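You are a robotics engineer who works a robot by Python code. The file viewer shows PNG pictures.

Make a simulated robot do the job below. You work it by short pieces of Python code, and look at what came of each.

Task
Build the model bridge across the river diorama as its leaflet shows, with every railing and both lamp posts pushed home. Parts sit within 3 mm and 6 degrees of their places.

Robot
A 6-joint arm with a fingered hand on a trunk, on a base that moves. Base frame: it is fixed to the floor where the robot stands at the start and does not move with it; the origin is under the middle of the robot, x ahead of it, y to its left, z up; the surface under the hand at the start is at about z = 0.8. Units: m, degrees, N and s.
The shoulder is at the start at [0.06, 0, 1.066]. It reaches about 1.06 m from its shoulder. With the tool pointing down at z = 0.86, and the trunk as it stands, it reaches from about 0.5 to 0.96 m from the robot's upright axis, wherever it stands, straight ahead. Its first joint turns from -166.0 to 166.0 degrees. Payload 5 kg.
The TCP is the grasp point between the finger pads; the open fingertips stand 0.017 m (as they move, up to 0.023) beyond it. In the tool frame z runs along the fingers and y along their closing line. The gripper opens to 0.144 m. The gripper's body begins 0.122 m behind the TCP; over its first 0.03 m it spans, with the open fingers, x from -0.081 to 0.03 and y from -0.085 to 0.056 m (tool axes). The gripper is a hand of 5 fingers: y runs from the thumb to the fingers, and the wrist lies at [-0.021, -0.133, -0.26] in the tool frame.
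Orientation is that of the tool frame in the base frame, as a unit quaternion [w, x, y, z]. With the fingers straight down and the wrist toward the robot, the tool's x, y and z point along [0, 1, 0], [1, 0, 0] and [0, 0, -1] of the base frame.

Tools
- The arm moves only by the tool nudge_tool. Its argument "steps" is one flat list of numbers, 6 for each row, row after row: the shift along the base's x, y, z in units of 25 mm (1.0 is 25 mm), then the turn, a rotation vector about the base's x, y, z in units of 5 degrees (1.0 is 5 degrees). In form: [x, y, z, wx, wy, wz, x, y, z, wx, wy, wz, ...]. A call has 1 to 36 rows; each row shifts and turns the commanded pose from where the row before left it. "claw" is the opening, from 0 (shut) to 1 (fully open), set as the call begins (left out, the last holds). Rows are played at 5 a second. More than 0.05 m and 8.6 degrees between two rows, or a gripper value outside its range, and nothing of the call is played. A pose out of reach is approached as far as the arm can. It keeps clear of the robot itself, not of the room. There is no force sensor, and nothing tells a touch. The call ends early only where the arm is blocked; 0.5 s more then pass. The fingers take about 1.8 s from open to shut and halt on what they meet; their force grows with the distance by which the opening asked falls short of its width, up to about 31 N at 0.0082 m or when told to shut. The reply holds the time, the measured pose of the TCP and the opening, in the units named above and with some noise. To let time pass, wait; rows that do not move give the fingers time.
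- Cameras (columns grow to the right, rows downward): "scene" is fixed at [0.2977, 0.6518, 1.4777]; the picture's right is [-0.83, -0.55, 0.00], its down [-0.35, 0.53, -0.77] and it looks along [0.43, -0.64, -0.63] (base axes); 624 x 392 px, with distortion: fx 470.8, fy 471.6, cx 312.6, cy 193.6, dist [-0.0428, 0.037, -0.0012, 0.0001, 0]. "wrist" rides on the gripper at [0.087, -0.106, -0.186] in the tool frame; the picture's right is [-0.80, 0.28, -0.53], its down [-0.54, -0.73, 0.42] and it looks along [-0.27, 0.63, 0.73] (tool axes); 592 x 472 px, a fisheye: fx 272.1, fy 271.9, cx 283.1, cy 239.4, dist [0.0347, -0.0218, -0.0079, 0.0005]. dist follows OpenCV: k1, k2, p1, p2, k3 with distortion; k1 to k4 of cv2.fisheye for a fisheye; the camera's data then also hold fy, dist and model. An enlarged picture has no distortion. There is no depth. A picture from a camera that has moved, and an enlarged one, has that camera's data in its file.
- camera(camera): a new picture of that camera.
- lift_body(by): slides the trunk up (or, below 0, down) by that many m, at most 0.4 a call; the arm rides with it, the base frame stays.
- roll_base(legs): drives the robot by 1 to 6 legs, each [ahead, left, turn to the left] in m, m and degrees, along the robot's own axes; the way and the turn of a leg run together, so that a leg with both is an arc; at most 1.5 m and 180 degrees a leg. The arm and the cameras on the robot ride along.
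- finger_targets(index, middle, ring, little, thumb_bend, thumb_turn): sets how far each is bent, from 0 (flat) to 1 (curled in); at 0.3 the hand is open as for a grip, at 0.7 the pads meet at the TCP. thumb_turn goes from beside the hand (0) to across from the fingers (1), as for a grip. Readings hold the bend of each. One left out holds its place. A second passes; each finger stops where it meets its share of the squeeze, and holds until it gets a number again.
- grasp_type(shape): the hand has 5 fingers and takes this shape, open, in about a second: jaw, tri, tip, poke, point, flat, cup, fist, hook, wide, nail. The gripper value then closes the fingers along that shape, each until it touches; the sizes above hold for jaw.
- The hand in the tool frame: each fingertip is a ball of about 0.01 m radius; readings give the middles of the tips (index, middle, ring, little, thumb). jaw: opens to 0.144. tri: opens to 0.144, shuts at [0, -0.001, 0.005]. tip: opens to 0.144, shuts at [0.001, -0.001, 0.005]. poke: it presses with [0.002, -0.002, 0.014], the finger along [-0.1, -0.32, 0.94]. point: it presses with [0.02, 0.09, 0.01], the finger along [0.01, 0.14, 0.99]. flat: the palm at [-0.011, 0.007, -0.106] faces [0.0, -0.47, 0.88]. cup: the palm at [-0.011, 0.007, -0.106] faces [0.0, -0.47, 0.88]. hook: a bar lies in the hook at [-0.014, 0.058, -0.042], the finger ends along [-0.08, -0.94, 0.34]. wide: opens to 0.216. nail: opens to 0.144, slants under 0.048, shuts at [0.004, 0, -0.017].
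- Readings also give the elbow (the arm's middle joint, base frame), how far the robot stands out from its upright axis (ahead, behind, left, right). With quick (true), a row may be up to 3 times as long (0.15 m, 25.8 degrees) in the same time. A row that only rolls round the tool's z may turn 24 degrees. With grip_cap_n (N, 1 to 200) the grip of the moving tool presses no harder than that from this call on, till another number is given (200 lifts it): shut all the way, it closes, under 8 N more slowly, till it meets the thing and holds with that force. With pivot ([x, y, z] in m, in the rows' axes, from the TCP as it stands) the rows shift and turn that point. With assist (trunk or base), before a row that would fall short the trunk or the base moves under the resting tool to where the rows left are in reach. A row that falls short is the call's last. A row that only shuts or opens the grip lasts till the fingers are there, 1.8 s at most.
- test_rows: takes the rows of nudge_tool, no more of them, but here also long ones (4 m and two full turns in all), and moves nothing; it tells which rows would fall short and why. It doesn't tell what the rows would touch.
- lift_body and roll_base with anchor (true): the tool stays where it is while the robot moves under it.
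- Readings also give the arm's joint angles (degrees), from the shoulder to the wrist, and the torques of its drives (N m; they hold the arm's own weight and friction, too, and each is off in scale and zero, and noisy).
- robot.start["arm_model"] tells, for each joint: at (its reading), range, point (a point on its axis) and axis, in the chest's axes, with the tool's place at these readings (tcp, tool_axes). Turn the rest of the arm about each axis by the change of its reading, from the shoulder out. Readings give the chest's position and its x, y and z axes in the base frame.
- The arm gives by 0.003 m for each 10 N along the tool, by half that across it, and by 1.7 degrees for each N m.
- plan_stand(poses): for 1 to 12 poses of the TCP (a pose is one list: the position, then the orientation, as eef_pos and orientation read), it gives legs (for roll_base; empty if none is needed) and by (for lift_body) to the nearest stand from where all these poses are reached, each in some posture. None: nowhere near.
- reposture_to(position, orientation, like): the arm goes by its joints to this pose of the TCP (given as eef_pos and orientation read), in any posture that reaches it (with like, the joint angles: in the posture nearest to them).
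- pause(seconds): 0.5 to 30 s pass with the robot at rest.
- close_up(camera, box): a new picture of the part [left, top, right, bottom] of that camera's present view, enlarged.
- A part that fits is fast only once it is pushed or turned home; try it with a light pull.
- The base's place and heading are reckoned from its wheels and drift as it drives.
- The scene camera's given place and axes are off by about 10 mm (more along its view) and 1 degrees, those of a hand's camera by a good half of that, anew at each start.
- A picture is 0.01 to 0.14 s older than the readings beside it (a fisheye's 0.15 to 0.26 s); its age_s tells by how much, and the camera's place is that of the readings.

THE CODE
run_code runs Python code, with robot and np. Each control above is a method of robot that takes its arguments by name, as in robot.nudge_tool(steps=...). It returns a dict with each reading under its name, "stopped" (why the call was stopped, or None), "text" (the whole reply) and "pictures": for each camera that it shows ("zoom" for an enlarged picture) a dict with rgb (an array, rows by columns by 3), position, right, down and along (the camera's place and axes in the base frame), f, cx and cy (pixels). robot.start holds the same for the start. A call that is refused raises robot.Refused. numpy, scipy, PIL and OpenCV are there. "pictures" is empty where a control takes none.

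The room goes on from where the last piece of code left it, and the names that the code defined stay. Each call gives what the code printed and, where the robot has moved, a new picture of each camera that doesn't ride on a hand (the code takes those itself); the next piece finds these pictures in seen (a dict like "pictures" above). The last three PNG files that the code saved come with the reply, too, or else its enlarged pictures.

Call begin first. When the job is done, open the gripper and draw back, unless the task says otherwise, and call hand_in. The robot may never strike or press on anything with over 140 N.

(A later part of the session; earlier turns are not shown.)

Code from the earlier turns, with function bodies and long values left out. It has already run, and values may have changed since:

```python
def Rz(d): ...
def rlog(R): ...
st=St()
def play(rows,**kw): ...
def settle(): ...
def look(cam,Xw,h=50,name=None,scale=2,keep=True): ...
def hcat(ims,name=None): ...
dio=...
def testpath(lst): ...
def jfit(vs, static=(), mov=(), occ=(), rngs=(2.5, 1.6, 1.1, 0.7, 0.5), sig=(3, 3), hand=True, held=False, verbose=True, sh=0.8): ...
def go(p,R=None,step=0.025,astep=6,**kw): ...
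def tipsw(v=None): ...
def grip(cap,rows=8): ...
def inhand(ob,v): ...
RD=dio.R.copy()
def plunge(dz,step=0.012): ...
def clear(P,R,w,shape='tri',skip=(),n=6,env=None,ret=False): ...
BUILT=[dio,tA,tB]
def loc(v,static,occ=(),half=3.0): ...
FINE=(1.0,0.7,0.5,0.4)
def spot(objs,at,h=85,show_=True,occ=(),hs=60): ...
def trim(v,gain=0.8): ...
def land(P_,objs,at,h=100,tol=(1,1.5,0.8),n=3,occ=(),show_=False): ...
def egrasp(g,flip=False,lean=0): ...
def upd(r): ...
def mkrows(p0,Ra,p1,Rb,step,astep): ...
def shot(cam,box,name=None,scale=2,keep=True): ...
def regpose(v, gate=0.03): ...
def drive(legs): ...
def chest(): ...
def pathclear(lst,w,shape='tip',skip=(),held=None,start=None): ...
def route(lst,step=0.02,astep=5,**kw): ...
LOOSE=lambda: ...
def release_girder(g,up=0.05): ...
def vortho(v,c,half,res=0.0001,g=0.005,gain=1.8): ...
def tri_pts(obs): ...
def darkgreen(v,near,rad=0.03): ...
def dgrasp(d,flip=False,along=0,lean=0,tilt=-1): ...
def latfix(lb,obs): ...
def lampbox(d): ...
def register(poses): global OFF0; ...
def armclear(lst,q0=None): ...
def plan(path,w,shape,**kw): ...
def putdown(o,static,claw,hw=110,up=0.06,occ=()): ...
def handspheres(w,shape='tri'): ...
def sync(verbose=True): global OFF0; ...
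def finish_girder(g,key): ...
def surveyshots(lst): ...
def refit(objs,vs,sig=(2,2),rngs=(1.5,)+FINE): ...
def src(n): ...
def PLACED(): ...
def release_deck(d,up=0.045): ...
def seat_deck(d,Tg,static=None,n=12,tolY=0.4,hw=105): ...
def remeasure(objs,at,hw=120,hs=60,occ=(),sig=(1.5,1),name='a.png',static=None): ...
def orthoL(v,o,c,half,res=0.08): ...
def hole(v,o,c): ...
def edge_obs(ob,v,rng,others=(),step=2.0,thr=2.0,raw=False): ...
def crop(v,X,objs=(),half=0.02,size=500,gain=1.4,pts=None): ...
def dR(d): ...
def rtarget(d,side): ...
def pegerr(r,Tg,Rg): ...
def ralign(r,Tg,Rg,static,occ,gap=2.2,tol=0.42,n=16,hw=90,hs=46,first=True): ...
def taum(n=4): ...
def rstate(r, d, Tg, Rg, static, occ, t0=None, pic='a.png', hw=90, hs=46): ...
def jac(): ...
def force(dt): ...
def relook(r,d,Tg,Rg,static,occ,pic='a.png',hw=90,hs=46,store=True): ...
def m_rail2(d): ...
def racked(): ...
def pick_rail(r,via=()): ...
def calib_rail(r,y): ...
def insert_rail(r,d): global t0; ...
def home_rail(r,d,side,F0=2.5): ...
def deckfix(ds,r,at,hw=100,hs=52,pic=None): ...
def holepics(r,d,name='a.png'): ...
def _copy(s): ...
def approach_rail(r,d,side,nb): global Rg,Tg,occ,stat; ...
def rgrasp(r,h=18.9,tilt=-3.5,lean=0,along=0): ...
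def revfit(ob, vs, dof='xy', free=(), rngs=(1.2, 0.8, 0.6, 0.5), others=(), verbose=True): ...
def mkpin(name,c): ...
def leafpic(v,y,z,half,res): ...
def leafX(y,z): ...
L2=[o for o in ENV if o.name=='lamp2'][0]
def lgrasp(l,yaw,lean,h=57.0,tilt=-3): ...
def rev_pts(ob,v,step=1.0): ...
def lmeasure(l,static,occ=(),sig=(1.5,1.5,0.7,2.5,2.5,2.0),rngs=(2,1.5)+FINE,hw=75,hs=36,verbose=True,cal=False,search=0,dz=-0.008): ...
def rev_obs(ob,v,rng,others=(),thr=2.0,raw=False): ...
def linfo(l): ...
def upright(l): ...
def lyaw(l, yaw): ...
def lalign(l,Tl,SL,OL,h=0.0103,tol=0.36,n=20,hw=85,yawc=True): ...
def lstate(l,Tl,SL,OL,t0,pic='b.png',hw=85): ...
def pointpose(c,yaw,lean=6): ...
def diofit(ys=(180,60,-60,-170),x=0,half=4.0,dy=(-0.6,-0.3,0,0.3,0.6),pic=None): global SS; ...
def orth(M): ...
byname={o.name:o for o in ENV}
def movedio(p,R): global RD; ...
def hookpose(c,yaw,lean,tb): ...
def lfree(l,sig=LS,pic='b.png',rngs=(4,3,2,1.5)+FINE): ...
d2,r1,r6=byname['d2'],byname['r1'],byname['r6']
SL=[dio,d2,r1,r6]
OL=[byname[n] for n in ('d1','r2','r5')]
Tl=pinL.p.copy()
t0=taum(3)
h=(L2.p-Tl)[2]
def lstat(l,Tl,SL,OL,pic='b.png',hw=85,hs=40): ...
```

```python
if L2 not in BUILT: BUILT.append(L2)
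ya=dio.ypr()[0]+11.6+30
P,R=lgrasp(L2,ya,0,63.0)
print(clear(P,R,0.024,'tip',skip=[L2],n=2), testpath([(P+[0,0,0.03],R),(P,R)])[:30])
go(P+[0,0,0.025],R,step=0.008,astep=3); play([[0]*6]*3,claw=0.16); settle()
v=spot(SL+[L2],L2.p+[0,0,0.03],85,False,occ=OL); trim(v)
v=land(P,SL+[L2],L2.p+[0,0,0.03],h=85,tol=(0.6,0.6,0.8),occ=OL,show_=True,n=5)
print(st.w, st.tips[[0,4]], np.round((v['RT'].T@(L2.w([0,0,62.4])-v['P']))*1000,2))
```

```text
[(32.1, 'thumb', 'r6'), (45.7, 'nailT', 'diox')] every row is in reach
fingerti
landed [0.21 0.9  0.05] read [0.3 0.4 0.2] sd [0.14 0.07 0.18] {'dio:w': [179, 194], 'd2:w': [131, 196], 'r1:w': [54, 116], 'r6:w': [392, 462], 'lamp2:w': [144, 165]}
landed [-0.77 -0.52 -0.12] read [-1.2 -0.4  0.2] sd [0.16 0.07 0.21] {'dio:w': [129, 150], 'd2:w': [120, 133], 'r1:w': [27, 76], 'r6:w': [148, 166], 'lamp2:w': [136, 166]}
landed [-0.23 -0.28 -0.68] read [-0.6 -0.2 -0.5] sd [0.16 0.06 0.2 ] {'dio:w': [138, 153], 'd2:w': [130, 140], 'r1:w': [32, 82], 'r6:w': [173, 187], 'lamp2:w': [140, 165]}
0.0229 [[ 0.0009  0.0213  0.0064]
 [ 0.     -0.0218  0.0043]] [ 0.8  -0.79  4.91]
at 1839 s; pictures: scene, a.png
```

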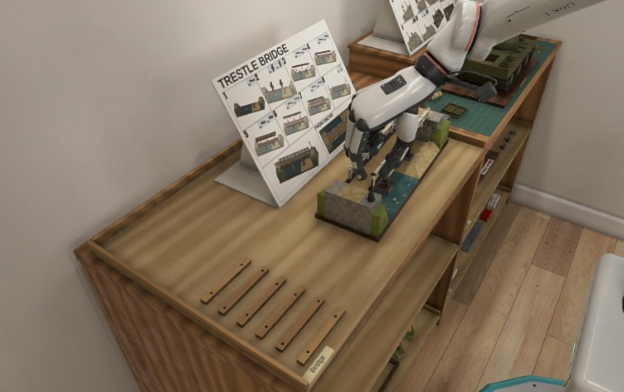

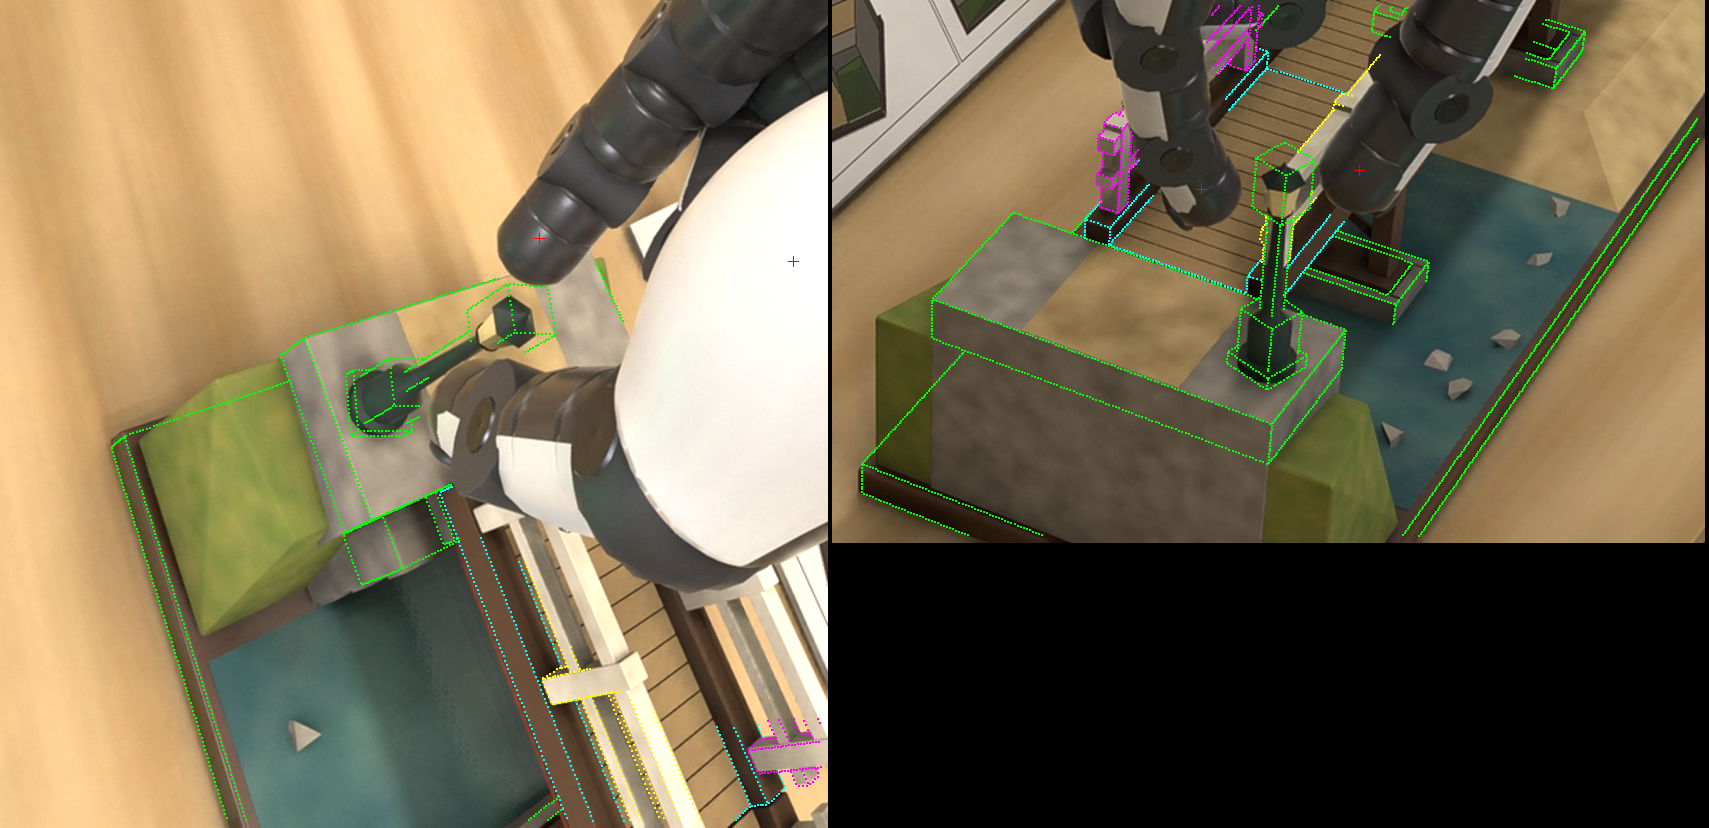

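```python
t0=taum(2); grip(2,rows=12); print(force(taum(1)-t0)); lstat(L2,Tl,SL,OL);
```

```text
width 0.0066 tips [[0.0016, 0.0128, 0.0058], [-0.012, -0.0045, -0.0721], [0.0002, -0.0167, 0.0037]]
[-0.7 -1.  -0.1]
foot [-0.08 -0.2   0.25] tilt [-0.19 -0.  ] yaw rel 14.9 [0.07 0.12 0.13 0.21 0.14 5.35] [[103, 129], [149, 184]]
at 1844 s; pictures: scene, b.png
```

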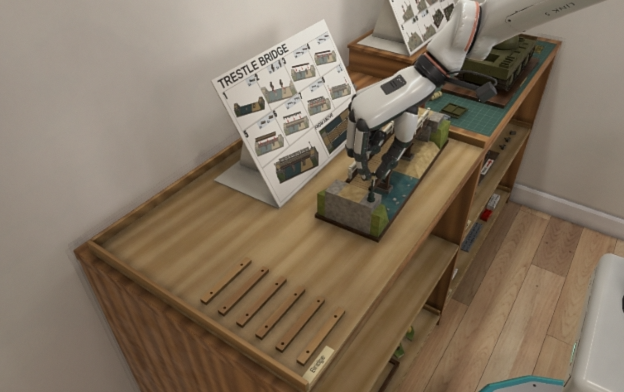

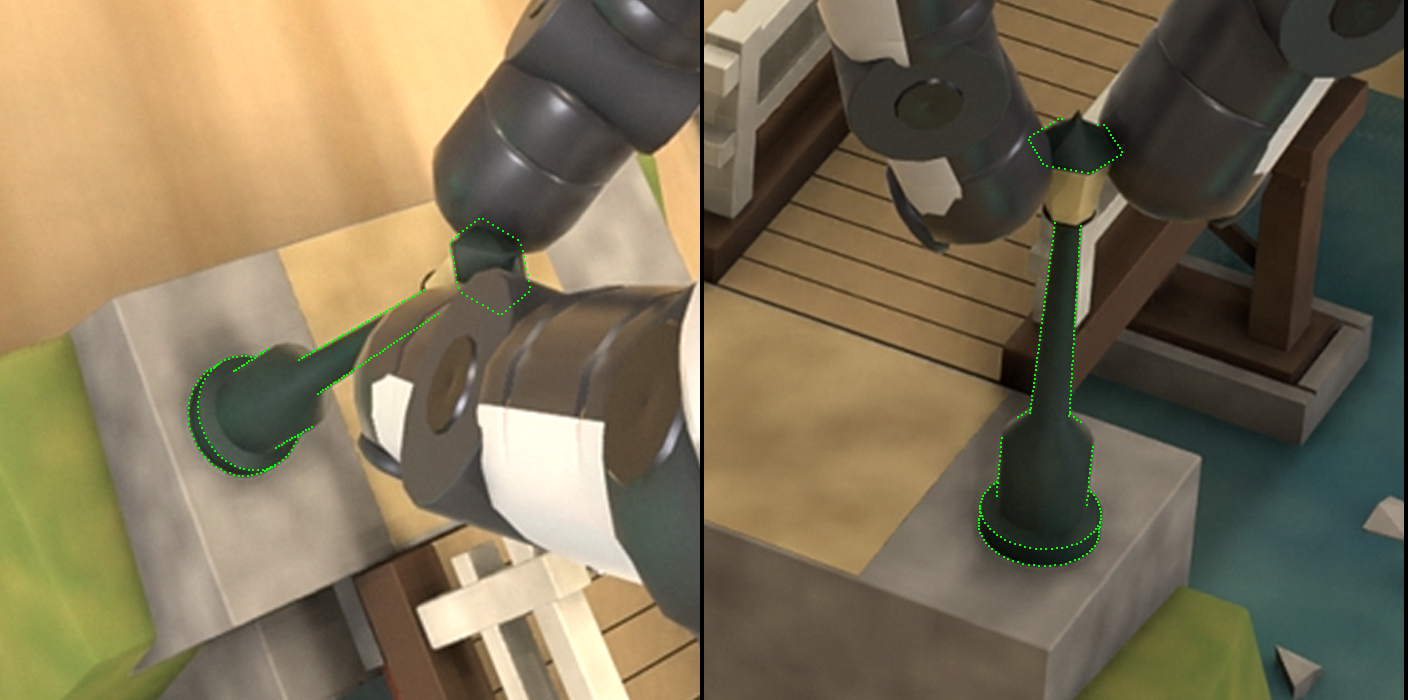

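```python
def twist(l,a,n=3):
    for i in range(n):
        Q=Rz(a/n); c=l.p.copy(); go(c+Q@(st.tp-c),Q@st.tR,step=0.002,astep=1.5); print('F',force(taum(1)-t0),np.round((st.p-st.tp)*1000,1))
twist(L2,-13.2); lstat(L2,Tl,SL,OL,pic=None)
play([[0]*6]*4,claw=0.1); play([[0]*6]*5,claw=0.22); settle(); print(st.w)
go(st.tp+[0,0,0.012],step=0.004); go(st.tp+[0,0,0.03],step=0.01); settle(); lstat(L2,Tl,SL,OL);
```

```text
F [-0.2 -1.   0.1] [-1.6 -1.1 -1.1]
F [ 0.9 -0.9 -0.9] [-1.5 -0.8 -1. ]
F [ 1.6 -1.8 -1.9] [-1.4 -0.9 -1. ]
foot [ 0.11 -0.66 -0.16] tilt [-0.14 -0.07] yaw rel 15.3 [0.09 0.16 0.17 0.18 0.14 4.79] [[101, 133], [155, 189]]
0.0273
foot [-0.   -0.35  0.06] tilt [-0.13  0.12] yaw rel 12.4 [0.07 0.1  0.12 0.14 0.12 2.67] [[170, 190], [183, 205]]
at 1860 s; pictures: scene, b.png
```

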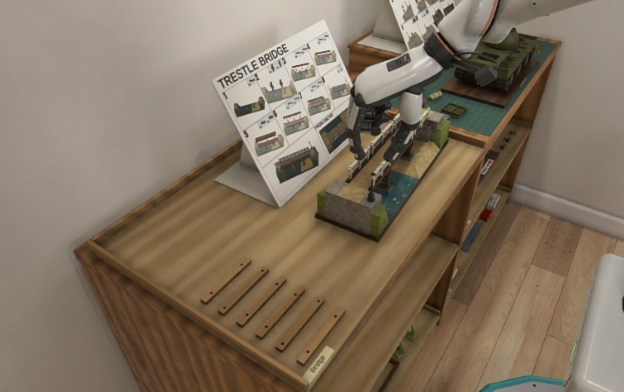

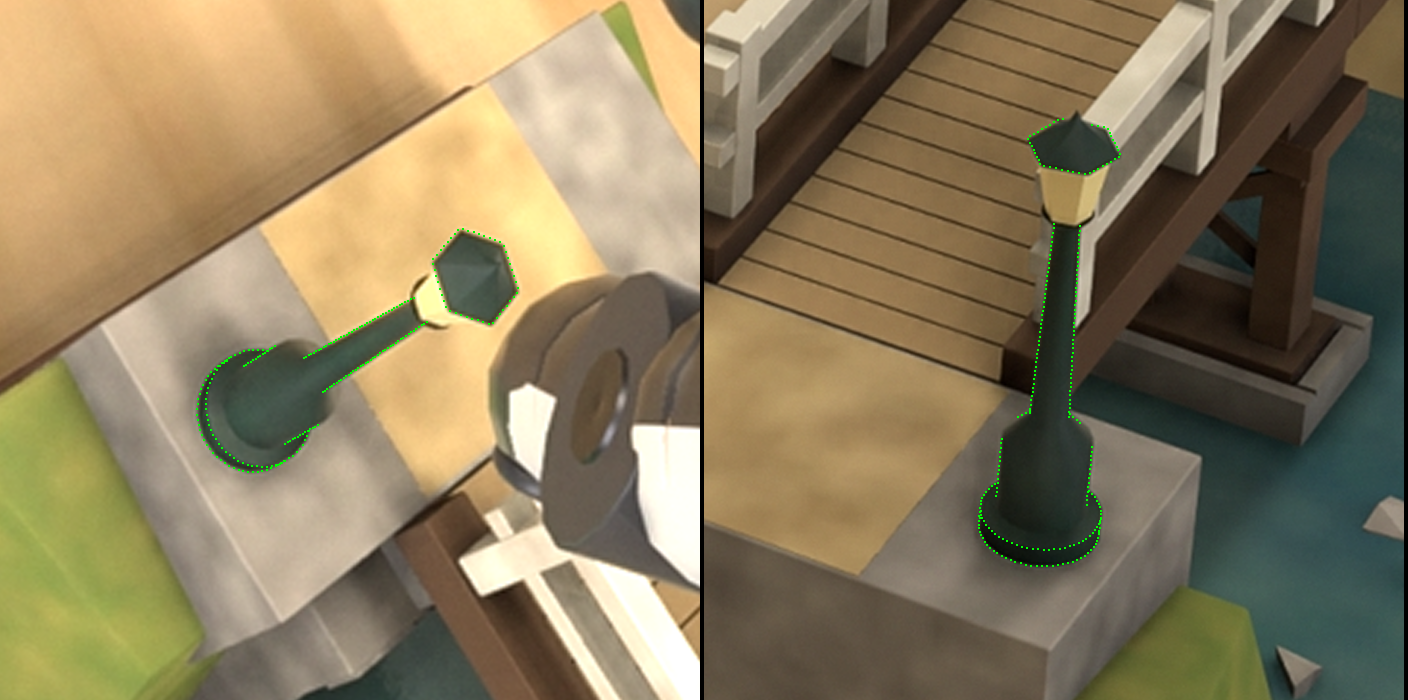

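```python
ya=dio.ypr()[0]+12+30
P,R=lgrasp(L2,ya,0,53.5)
go(P+[0,0,0.035],R,step=0.008,astep=3); play([[0]*6]*3,claw=0.16); settle()
v=spot(SL+[L2],L2.p+[0,0,0.03],85,False,occ=OL); trim(v)
v=land(P,SL+[L2],L2.p+[0,0,0.03],h=85,tol=(0.6,0.6,0.8),occ=OL,show_=False,n=6)
print(st.w, st.tips[[0,4]], np.round((v['RT'].T@(L2.w([0,0,53.5])-v['P']))*1000,2))
t0=taum(2); grip(3,rows=12); print(force(taum(1)-t0)); lstat(L2,Tl,SL,OL,pic='a.png');
for i in range(2):
    go(st.tp+[0,0,0.0012],step=0.002); print('F',force(taum(2)-t0),st.tips[[0,4]].tolist()); lstat(L2,Tl,SL,OL)
```

```text
landed [ 0.57 -0.56 -0.46] read [-0.3 -0.6 -0. ] sd [0.14 0.07 0.18] {'dio:w': [169, 195], 'd2:w': [125, 195], 'r1:w': [36, 107], 'r6:w': [371, 469], 'lamp2:w': [158, 184]}
landed [-1.44  0.67  1.12] read [-1.2 -0.2  1.1] sd [0.17 0.06 0.21] {'dio:w': [77, 122], 'd2:w': [53, 82], 'r1:w': [66, 72], 'r6:w': [87, 96], 'lamp2:w': [139, 148]}
landed [0.04 0.34 0.38] read [-0.7 -0.4  0.6] sd [0.17 0.06 0.22] {'dio:w': [104, 131], 'd2:w': [79, 90], 'r1:w': [31, 76], 'r6:w': [108, 111], 'lamp2:w': [145, 160]}
0.0256 [[ 0.0015  0.022   0.0053]
 [-0.0004 -0.0238  0.0045]] [ 0.56 -1.43  5.32]
width 0.0034 tips [[0.0021, 0.0099, 0.0062], [-0.0122, -0.0045, -0.0758], [-0.0001, -0.0144, 0.0041]]
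[-0.3 -0.5  0.2]
foot [-0.1  -0.19  0.31] tilt [-0.18  0.15] yaw rel 8.7 [0.09 0.13 0.13 0.2  0.16 4.5 ] [[87, 118], [126, 160]]
F [-0.7 -1.2  1.5] [[0.0021, 0.0099, 0.0062], [-0.0001, -0.0144, 0.0041]]
foot [-0.1  -0.19  0.31] tilt [-0.25  0.07] yaw rel 8.3 [0.09 0.13 0.13 0.2  0.16 4.39] [[84, 118], [126, 159]]
F [ 0.  -1.2  3.7] [[0.0021, 0.0099, 0.0062], [0.0, -0.015, 0.004]]
foot [-0.12 -0.18  0.32] tilt [-0.07  0.05] yaw rel 7.4 [0.08 0.13 0.13 0.21 0.15 4.47] [[83, 118], [135, 167]]
at 1875 s; pictures: scene, a.png, b.png
```

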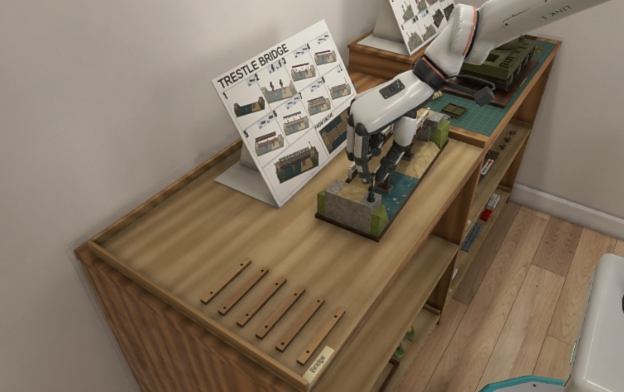

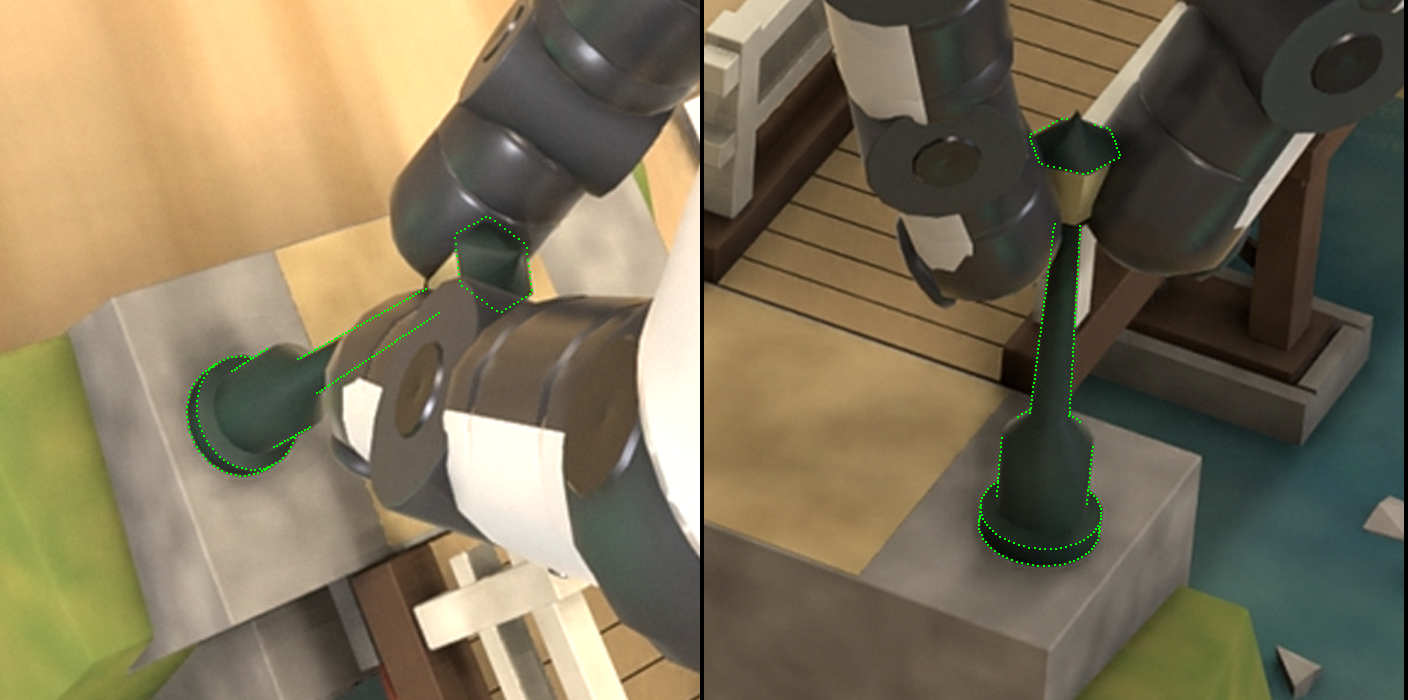

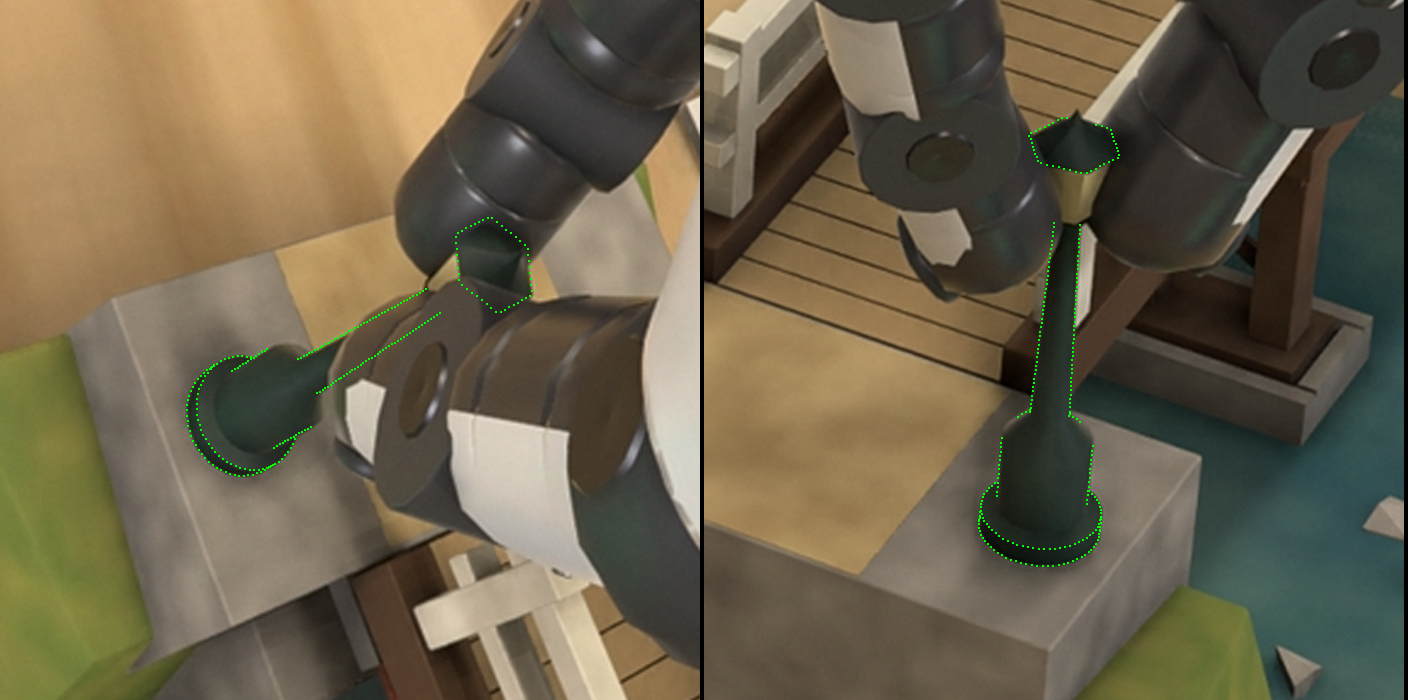

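```python
go(st.tp+[0,0,-0.0024],step=0.002)
play([[0]*6]*4,claw=0.08); play([[0]*6]*5,claw=0.22); settle(); print(st.w)
go(st.tp+[0,0,0.014],step=0.004); go(st.tp+[0,0,0.04],step=0.01); settle(); lstat(L2,Tl,SL,OL,pic=None)
import types
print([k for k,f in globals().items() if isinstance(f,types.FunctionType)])
print(np.round(r6.bx(),1)); print(np.round(d2.bx(),1)); print(np.round(byname['g4'].bx(),1))
```

```text
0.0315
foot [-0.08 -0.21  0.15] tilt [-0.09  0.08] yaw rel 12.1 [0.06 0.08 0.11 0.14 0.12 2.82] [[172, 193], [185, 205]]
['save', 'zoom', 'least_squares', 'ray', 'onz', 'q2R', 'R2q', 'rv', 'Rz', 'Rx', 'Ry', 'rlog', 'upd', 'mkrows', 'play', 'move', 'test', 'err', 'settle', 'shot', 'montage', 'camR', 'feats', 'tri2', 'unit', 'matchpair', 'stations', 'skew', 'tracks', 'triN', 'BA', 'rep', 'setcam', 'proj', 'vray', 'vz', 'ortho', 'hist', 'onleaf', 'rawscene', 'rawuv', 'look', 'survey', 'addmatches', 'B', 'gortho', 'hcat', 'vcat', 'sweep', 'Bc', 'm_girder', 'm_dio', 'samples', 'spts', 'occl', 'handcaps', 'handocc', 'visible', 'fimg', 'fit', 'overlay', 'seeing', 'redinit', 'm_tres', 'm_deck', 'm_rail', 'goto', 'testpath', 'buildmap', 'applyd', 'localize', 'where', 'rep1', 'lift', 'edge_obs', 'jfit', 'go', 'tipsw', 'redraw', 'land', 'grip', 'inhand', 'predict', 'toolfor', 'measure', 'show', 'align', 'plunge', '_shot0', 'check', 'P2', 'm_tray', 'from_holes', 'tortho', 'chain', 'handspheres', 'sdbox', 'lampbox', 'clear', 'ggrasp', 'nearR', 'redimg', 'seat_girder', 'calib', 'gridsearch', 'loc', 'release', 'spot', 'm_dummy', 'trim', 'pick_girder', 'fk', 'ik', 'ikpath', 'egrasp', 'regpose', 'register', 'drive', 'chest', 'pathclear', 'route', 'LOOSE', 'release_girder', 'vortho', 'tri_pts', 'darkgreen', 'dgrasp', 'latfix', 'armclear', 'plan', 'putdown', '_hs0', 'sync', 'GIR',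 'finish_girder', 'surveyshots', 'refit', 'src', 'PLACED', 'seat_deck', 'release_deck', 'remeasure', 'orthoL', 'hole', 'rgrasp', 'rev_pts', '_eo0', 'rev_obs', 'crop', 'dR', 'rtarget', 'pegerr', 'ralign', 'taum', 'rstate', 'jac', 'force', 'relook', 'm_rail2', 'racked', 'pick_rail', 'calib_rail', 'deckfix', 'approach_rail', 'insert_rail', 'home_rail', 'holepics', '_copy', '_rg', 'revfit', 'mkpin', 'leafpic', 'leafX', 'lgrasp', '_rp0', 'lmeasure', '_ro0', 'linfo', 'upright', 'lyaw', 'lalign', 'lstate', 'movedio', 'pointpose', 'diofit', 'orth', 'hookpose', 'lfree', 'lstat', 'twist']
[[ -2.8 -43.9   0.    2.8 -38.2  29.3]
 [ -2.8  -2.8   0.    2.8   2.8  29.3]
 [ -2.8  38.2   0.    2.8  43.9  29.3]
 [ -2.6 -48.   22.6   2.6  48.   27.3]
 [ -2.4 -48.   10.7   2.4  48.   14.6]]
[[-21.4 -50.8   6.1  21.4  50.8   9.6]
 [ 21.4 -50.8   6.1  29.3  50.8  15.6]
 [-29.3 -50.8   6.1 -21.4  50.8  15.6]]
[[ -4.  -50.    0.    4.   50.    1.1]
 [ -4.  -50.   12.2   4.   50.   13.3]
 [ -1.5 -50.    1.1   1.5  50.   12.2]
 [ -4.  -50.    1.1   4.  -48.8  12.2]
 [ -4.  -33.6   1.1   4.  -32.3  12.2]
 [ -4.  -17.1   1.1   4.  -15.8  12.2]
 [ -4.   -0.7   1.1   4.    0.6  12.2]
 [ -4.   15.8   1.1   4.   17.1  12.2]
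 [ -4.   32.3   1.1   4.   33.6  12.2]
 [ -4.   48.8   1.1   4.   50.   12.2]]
at 1883 s; pictures: scene, 3269_zoom.png, 3270_zoom.png
```

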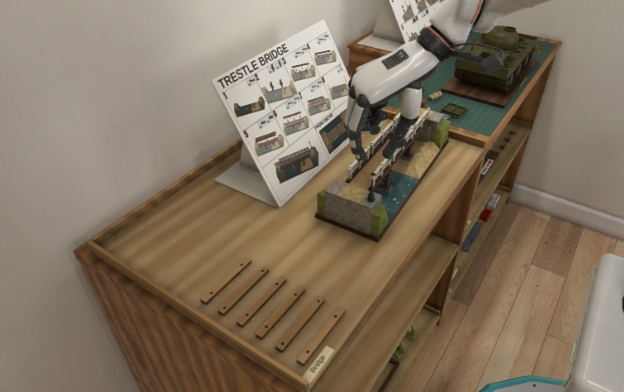

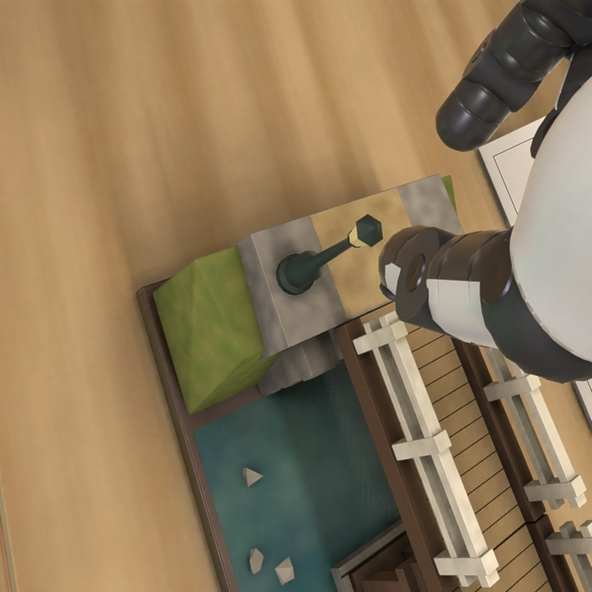

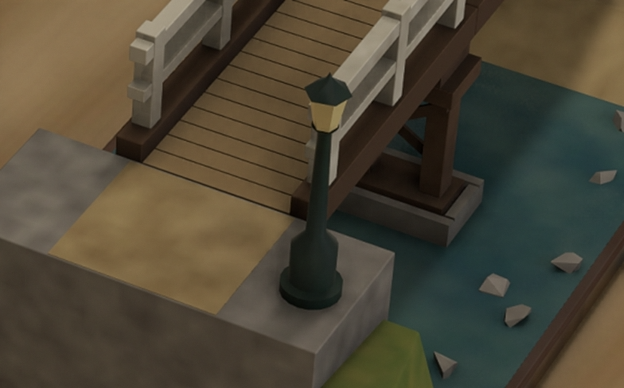

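```python
go(st.tp+[0,0,0.03],step=0.015); upd(robot.grasp_type(shape='tri')); play([[0]*6]*8,claw=0.082,grip_cap_n=5); sync()
r=r6; d=d2; d1,d3=byname['d1'],byname['d3']
P_,R_=rgrasp(r,h=18.9,tilt=-3.5); stat=[dio,d2,r1]; occ=[o for o in BUILT if o not in stat and o is not r]
print(clear(P_,R_,0.0118,'tri',skip=[r],n=4))
path=[(P_+[0,0,0.11],R_),(P_+[0,0,0.035],R_)]
if plan(path+[(P_,R_)],0.0118,'tri',skip=[r]):
    route(path,step=0.015,astep=3); settle(); at=r.p+[0,0.01,0.005]
    v=spot([r]+stat,at,100,True,occ=occ); trim(v,0.6)
```

```text
sync: cmd - my target [ 0.  -0.7  0.1]
[(5.4, 'middle', 'r1'), (11.8, 'thumb', 'd2'), (19.2, 'nailI', 'g4'), (26.8, 'nailI', 'g3')]
hand [(55.7, 'nailI', 'lamp2'), (30.4, 'nailI', 'r1'), (5.4, 'middle', 'r1')]
arm [((387, 'leaflet'), 0.0, [15, -2, 118, 18, 30, -44]), ((362, 'leaflet'), 0.0, [15, 3, 124, 36, 20, -57]), ((345, 'leaflet'), 0.0, [15, 7, 125, 51, 16, -71])]
every row is in reach
landed [0.77 1.55 0.58] read [-0.   1.4  2.4] sd [0.13 0.08 0.16] {'r6:w': [254, 313], 'dio:w': [300, 397], 'd2:w': [198, 269], 'r1:w': [179, 235]}
at 1894 s; pictures: scene, a.png
```

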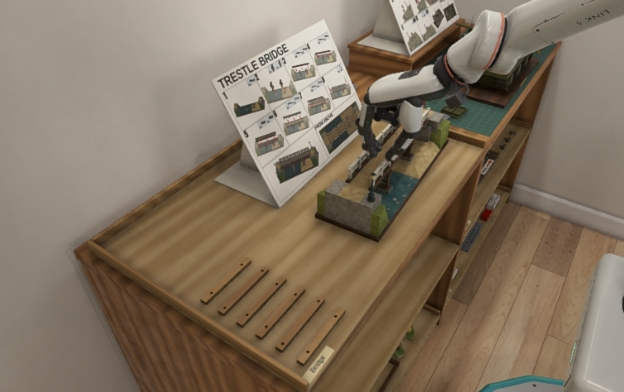

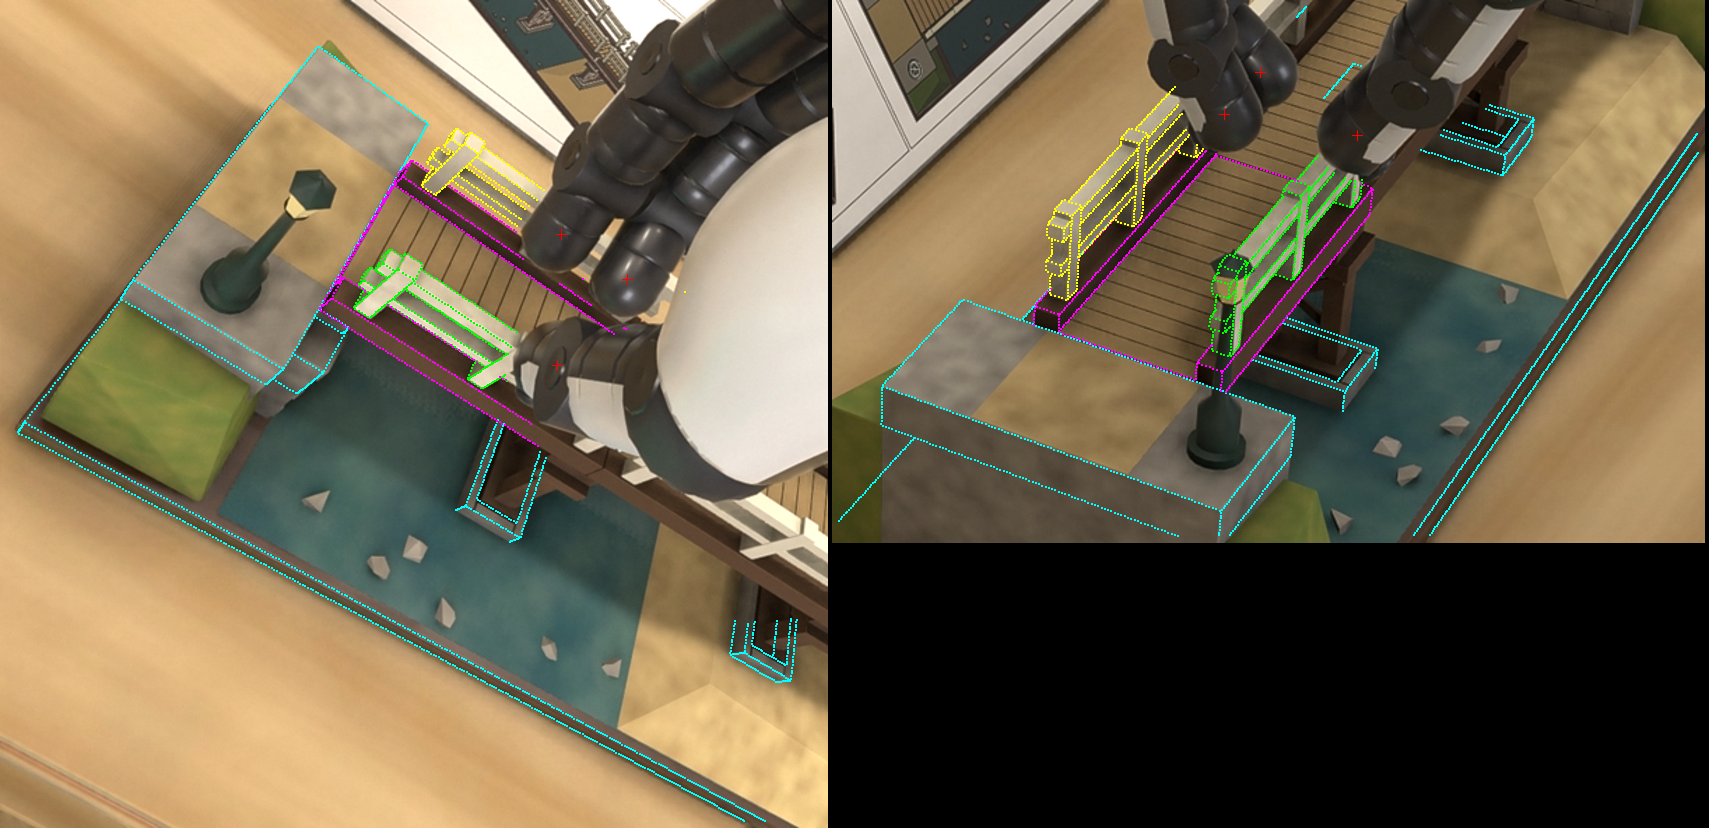

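```python
go(P_+[0,0,0.017],step=0.008); settle(); v=spot([r]+stat,at,100,False,occ=occ); trim(v,0.5)
v=land(P_,[r]+stat,at,100,tol=(0.6,1.0,0.9),n=4,occ=occ); inhand(r,v); print(r.hp*1000)
Tg,Rg=rtarget(d,-1); t0=taum(2)
s0=look('scene',r.p+[0.01,0,0.0],36,keep=False)
grip(3,rows=10); print(force(taum(1)-t0)); rstate(r,d,Tg,Rg,stat,occ,t0,pic='b.png',hw=95)
```

```text
landed [0.16 0.4  0.26] read [-0.7 -1.1  1.2] sd [0.12 0.06 0.15] {'r6:w': [264, 291], 'dio:w': [314, 359], 'd2:w': [144, 201], 'r1:w': [158, 246]}
landed [0.08 0.13 0.38] read [-0.4 -0.7  1.3] sd [0.11 0.06 0.13] {'r6:w': [287, 326], 'dio:w': [283, 332], 'd2:w': [153, 197], 'r1:w': [159, 267]}
[ 0.2542 -3.3761 24.4164]
width 0.0001 tips [[0.0132, 0.0105, 0.0052], [-0.0123, 0.0098, 0.0061], [0.0001, -0.0125, 0.0048]]
[-0.1  0.  -0.3]
rail [ 0.44 -0.2   0.15] ang [-0.08 -1.1   0.15] hp [ 0.28 -2.92 24.36] | deck [ 0.81 -0.21 -0.5 ] [-0.19  0.27 -0.17] | tau [-0.07  0.16 -0.07  0.2  -0.03 -0.01 -0.03] [[249, 276], [212, 252], [166, 191], [192, 208]]
at 1902 s; pictures: scene, b.png
```

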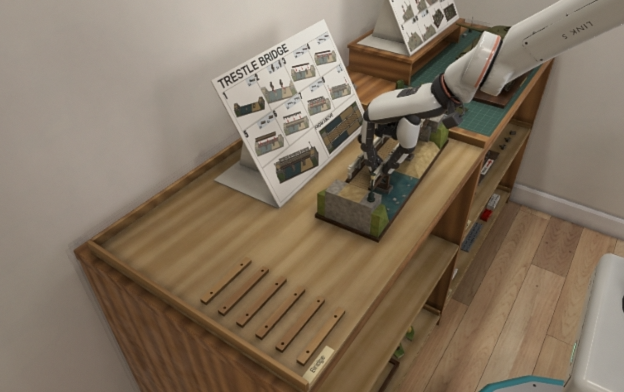

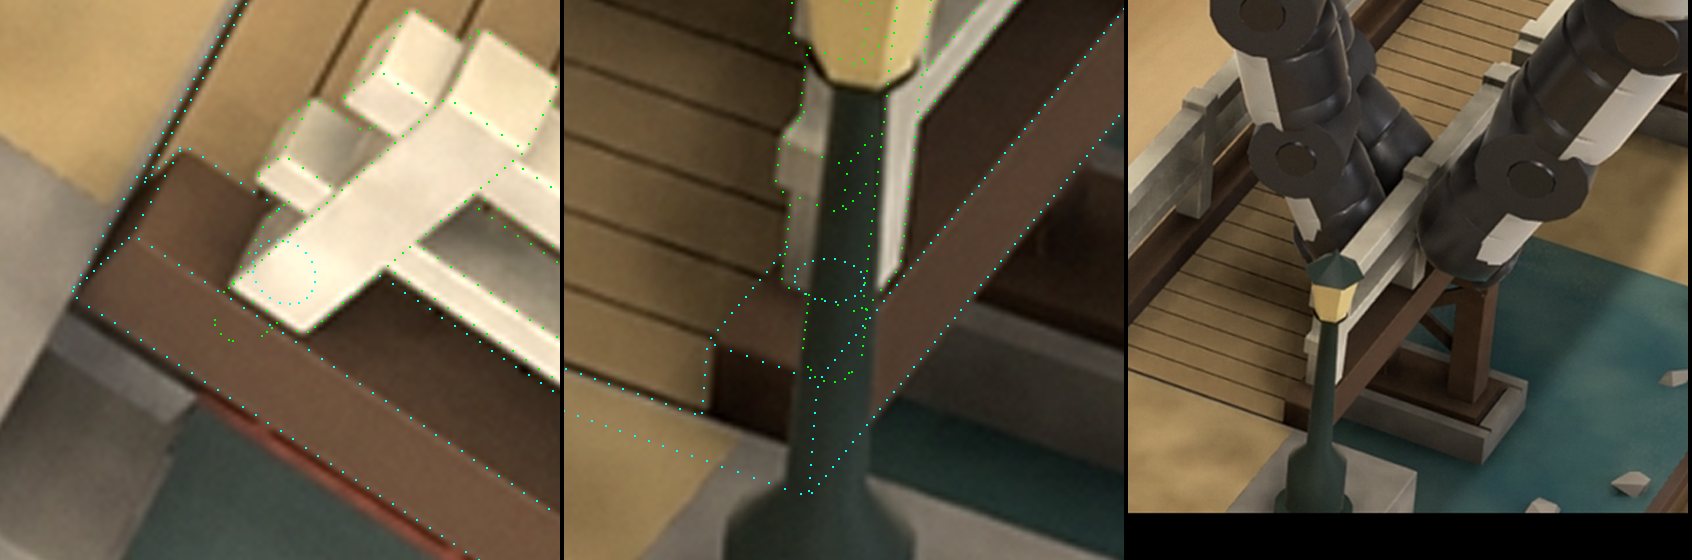

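```python
s1=look('scene',r.p+[0.01,0,0.0],36,keep=False); v1=look('wrist',r.p+[0,0.02,0],70,keep=False)
go(st.tp+[0,0,0.0025],step=0.0015); print(force(taum(2)-t0)); rstate(r,d,Tg,Rg,stat,occ,t0,pic='b.png',hw=95)
s2=look('scene',Tg+[0.01,0,0.0],36,keep=False)
hcat([crop(w,Tg+[0.01,0,0.0],[],0.05,600) for w in (s0,s1,s2)],'a.png')
```

```text
[ 0.  -0.   0.3]
rail [0.85 0.01 2.62] ang [ 0.93 -0.85 -0.  ] hp [ 0.69 -3.04 24.4 ] | deck [ 0.84 -0.13 -0.4 ] [-0.2   0.54 -0.17] | tau [-0.02 -0.18 -0.07 -0.16  0.03 -0.08 -0.03] [[248, 286], [214, 251], [186, 204], [198, 220]]
at 1904 s; pictures: scene, b.png, a.png
```

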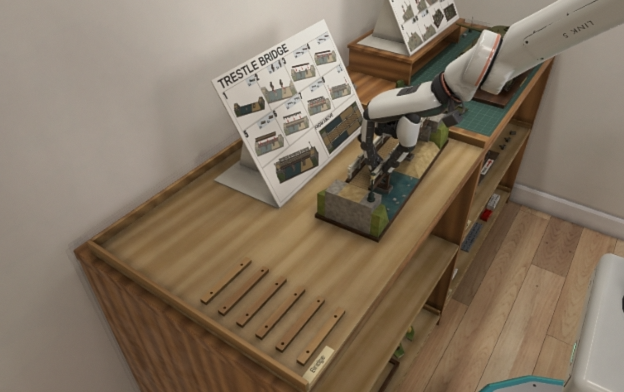

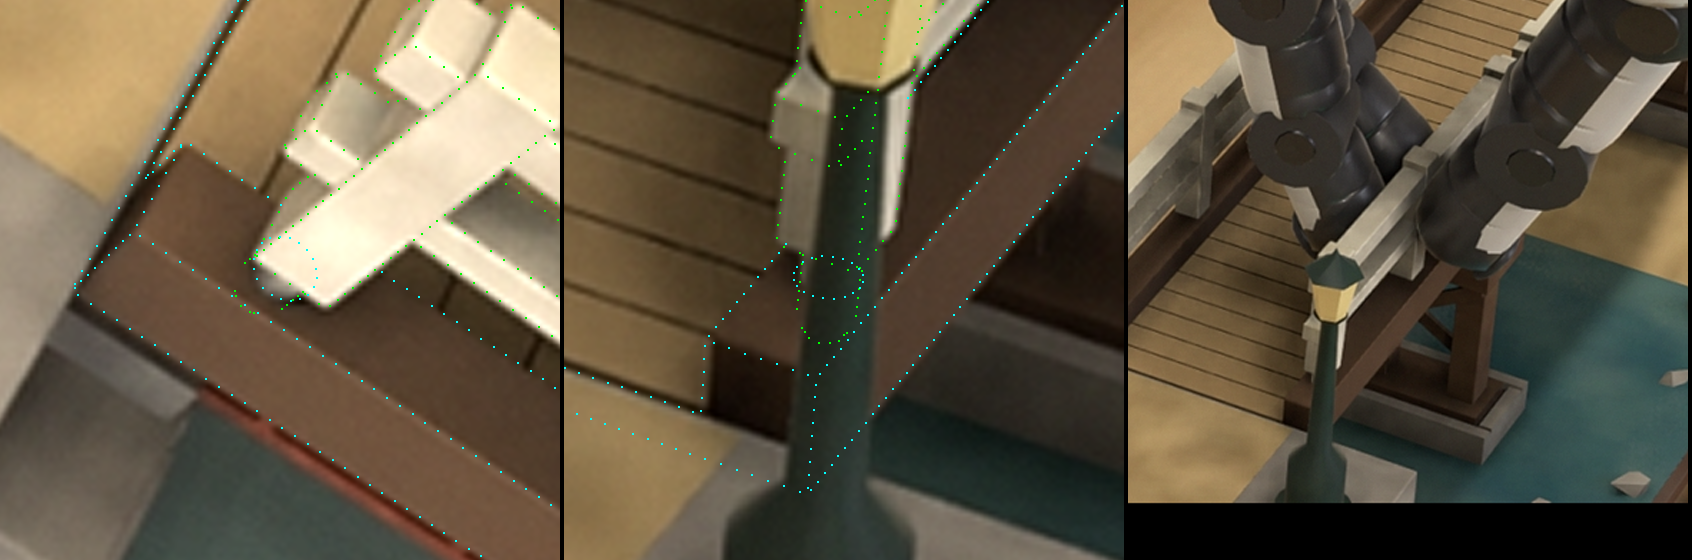

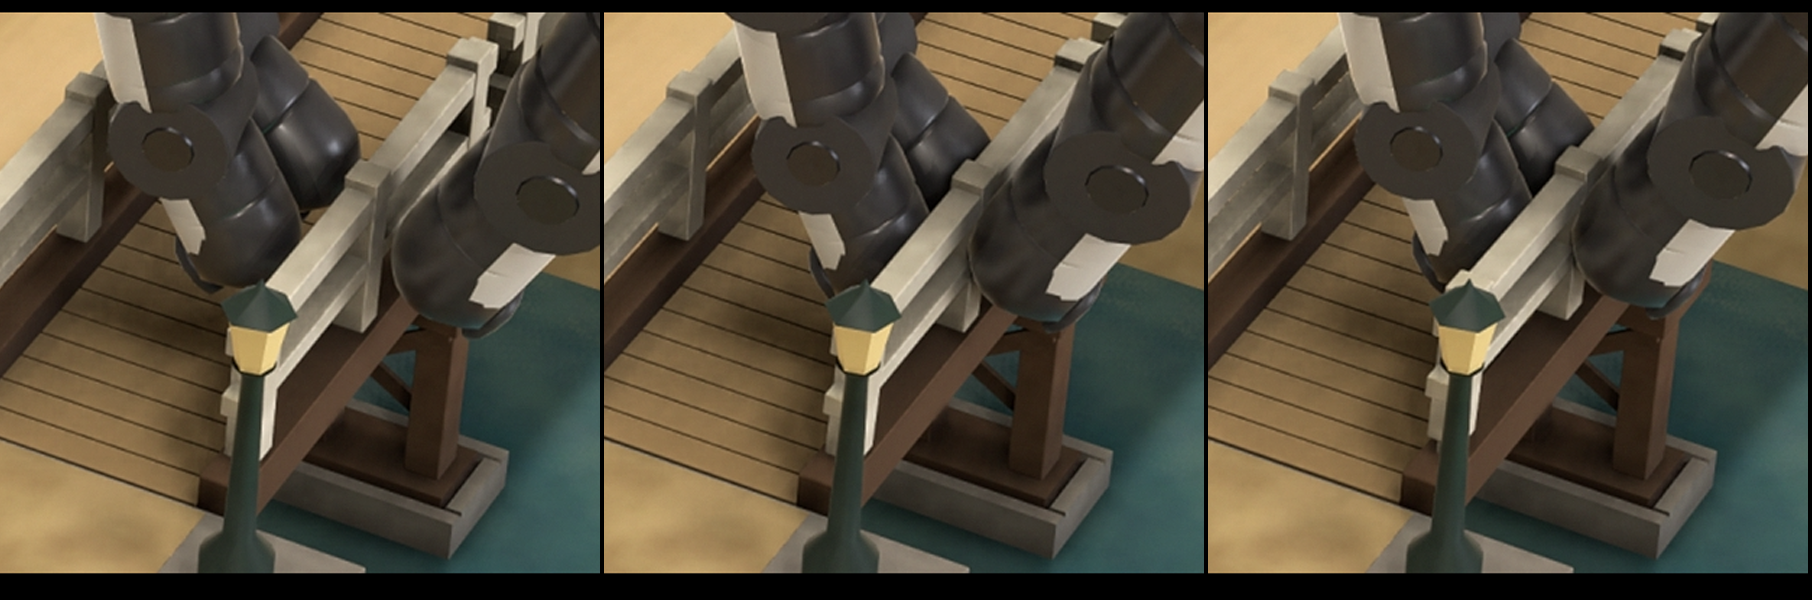

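```python
go(st.tp+[-0.0004,0,-0.0025],step=0.0015); print(force(taum(1)-t0)); rstate(r,d,Tg,Rg,stat,occ,t0,pic=None,hw=95)
go(st.tp+[0,0,-0.0015],step=0.0015); print(force(taum(1)-t0)); rstate(r,d,Tg,Rg,stat,occ,t0,pic=None,hw=95)
play([[0]*6]*6,claw=0.095); settle(); relook(r,d,Tg,Rg,stat,occ,pic='c.png',hw=95,store=False)
T_=(tipsw(st.vs[0])[[0,1,4]]-r.p)@r.R*1000; print(np.round(T_,1).tolist())
S=handspheres(0.0307,'tri'); print({k:np.round(S[k]*1000,1).tolist() for k in S if k.startswith('nail')})
```

```text
[-0.2  0.1 -0.8]
rail [ 0.54 -0.52 -0.18] ang [ 0.42 -1.53  0.4 ] hp [ 0.52 -2.79 24.25] | deck [ 0.83 -0.31 -0.54] [-0.26  0.23 -0.1 ] | tau [-0.08  0.45  0.    0.47 -0.09  0.03 -0.02] [[248, 269], [205, 254], [161, 188], [194, 208]]
[ 1.   0.1 -3.2]
rail [ 1.07 -0.67 -1.  ] ang [0.37 0.39 0.63] hp [ 0.38 -3.02 24.34] | deck [ 1.03 -0.4  -0.63] [-0.24 -0.09  0.01] | tau [ 0.03  1.69 -0.02  1.01 -0.05  0.05 -0.09] [[254, 288], [209, 270], [173, 194], [178, 191]]
rail on deck [-0.62 -0.35  0.87] ang [-0.27  0.21  0.03] | deck in dio [  1.04 113.1   69.01] [0.11 0.25 0.09] [[318, 342], [304, 343], [181, 200], [175, 193]]
[[17.9, 13.5, 19.5], [19.3, -12.7, 18.9], [-16.4, -0.5, 15.9]]
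{'nailI': [[8.5, 25.6, 16.8, 1.7], [8.5, 28.6, 14.1, 1.7], [8.5, 31.7, 11.4, 1.7], [12.5, 25.6, 16.8, 1.7], [12.5, 28.6, 14.1, 1.7], [12.5, 31.7, 11.4, 1.7], [16.5, 25.6, 16.8, 1.7], [16.5, 28.6, 14.1, 1.7], [16.5, 31.7, 11.4, 1.7]], 'nailM': [[-16.0, 24.2, 16.2, 1.7], [-16.0, 27.2, 14.4, 1.7], [-16.0, 30.2, 12.6, 1.7], [-12.0, 24.2, 16.2, 1.7], [-12.0, 27.2, 14.4, 1.7], [-12.0, 30.2, 12.6, 1.7], [-8.0, 24.2, 16.2, 1.7], [-8.0, 27.2, 14.4, 1.7], [-8.0, 30.2, 12.6, 1.7]], 'nailT': [[-4.0, -29.6, 15.2, 1.8], [-4.0, -32.7, 11.9, 1.8], [-4.0, -35.2, 9.1, 1.8], [0.0, -29.6, 15.2, 1.8], [0.0, -32.7, 11.9, 1.8], [0.0, -35.2, 9.1, 1.8], [4.0, -29.6, 15.2, 1.8], [4.0, -32.7, 11.9, 1.8], [4.0, -35.2, 9.1, 1.8]]}
at 1909 s; pictures: scene, c.png
```

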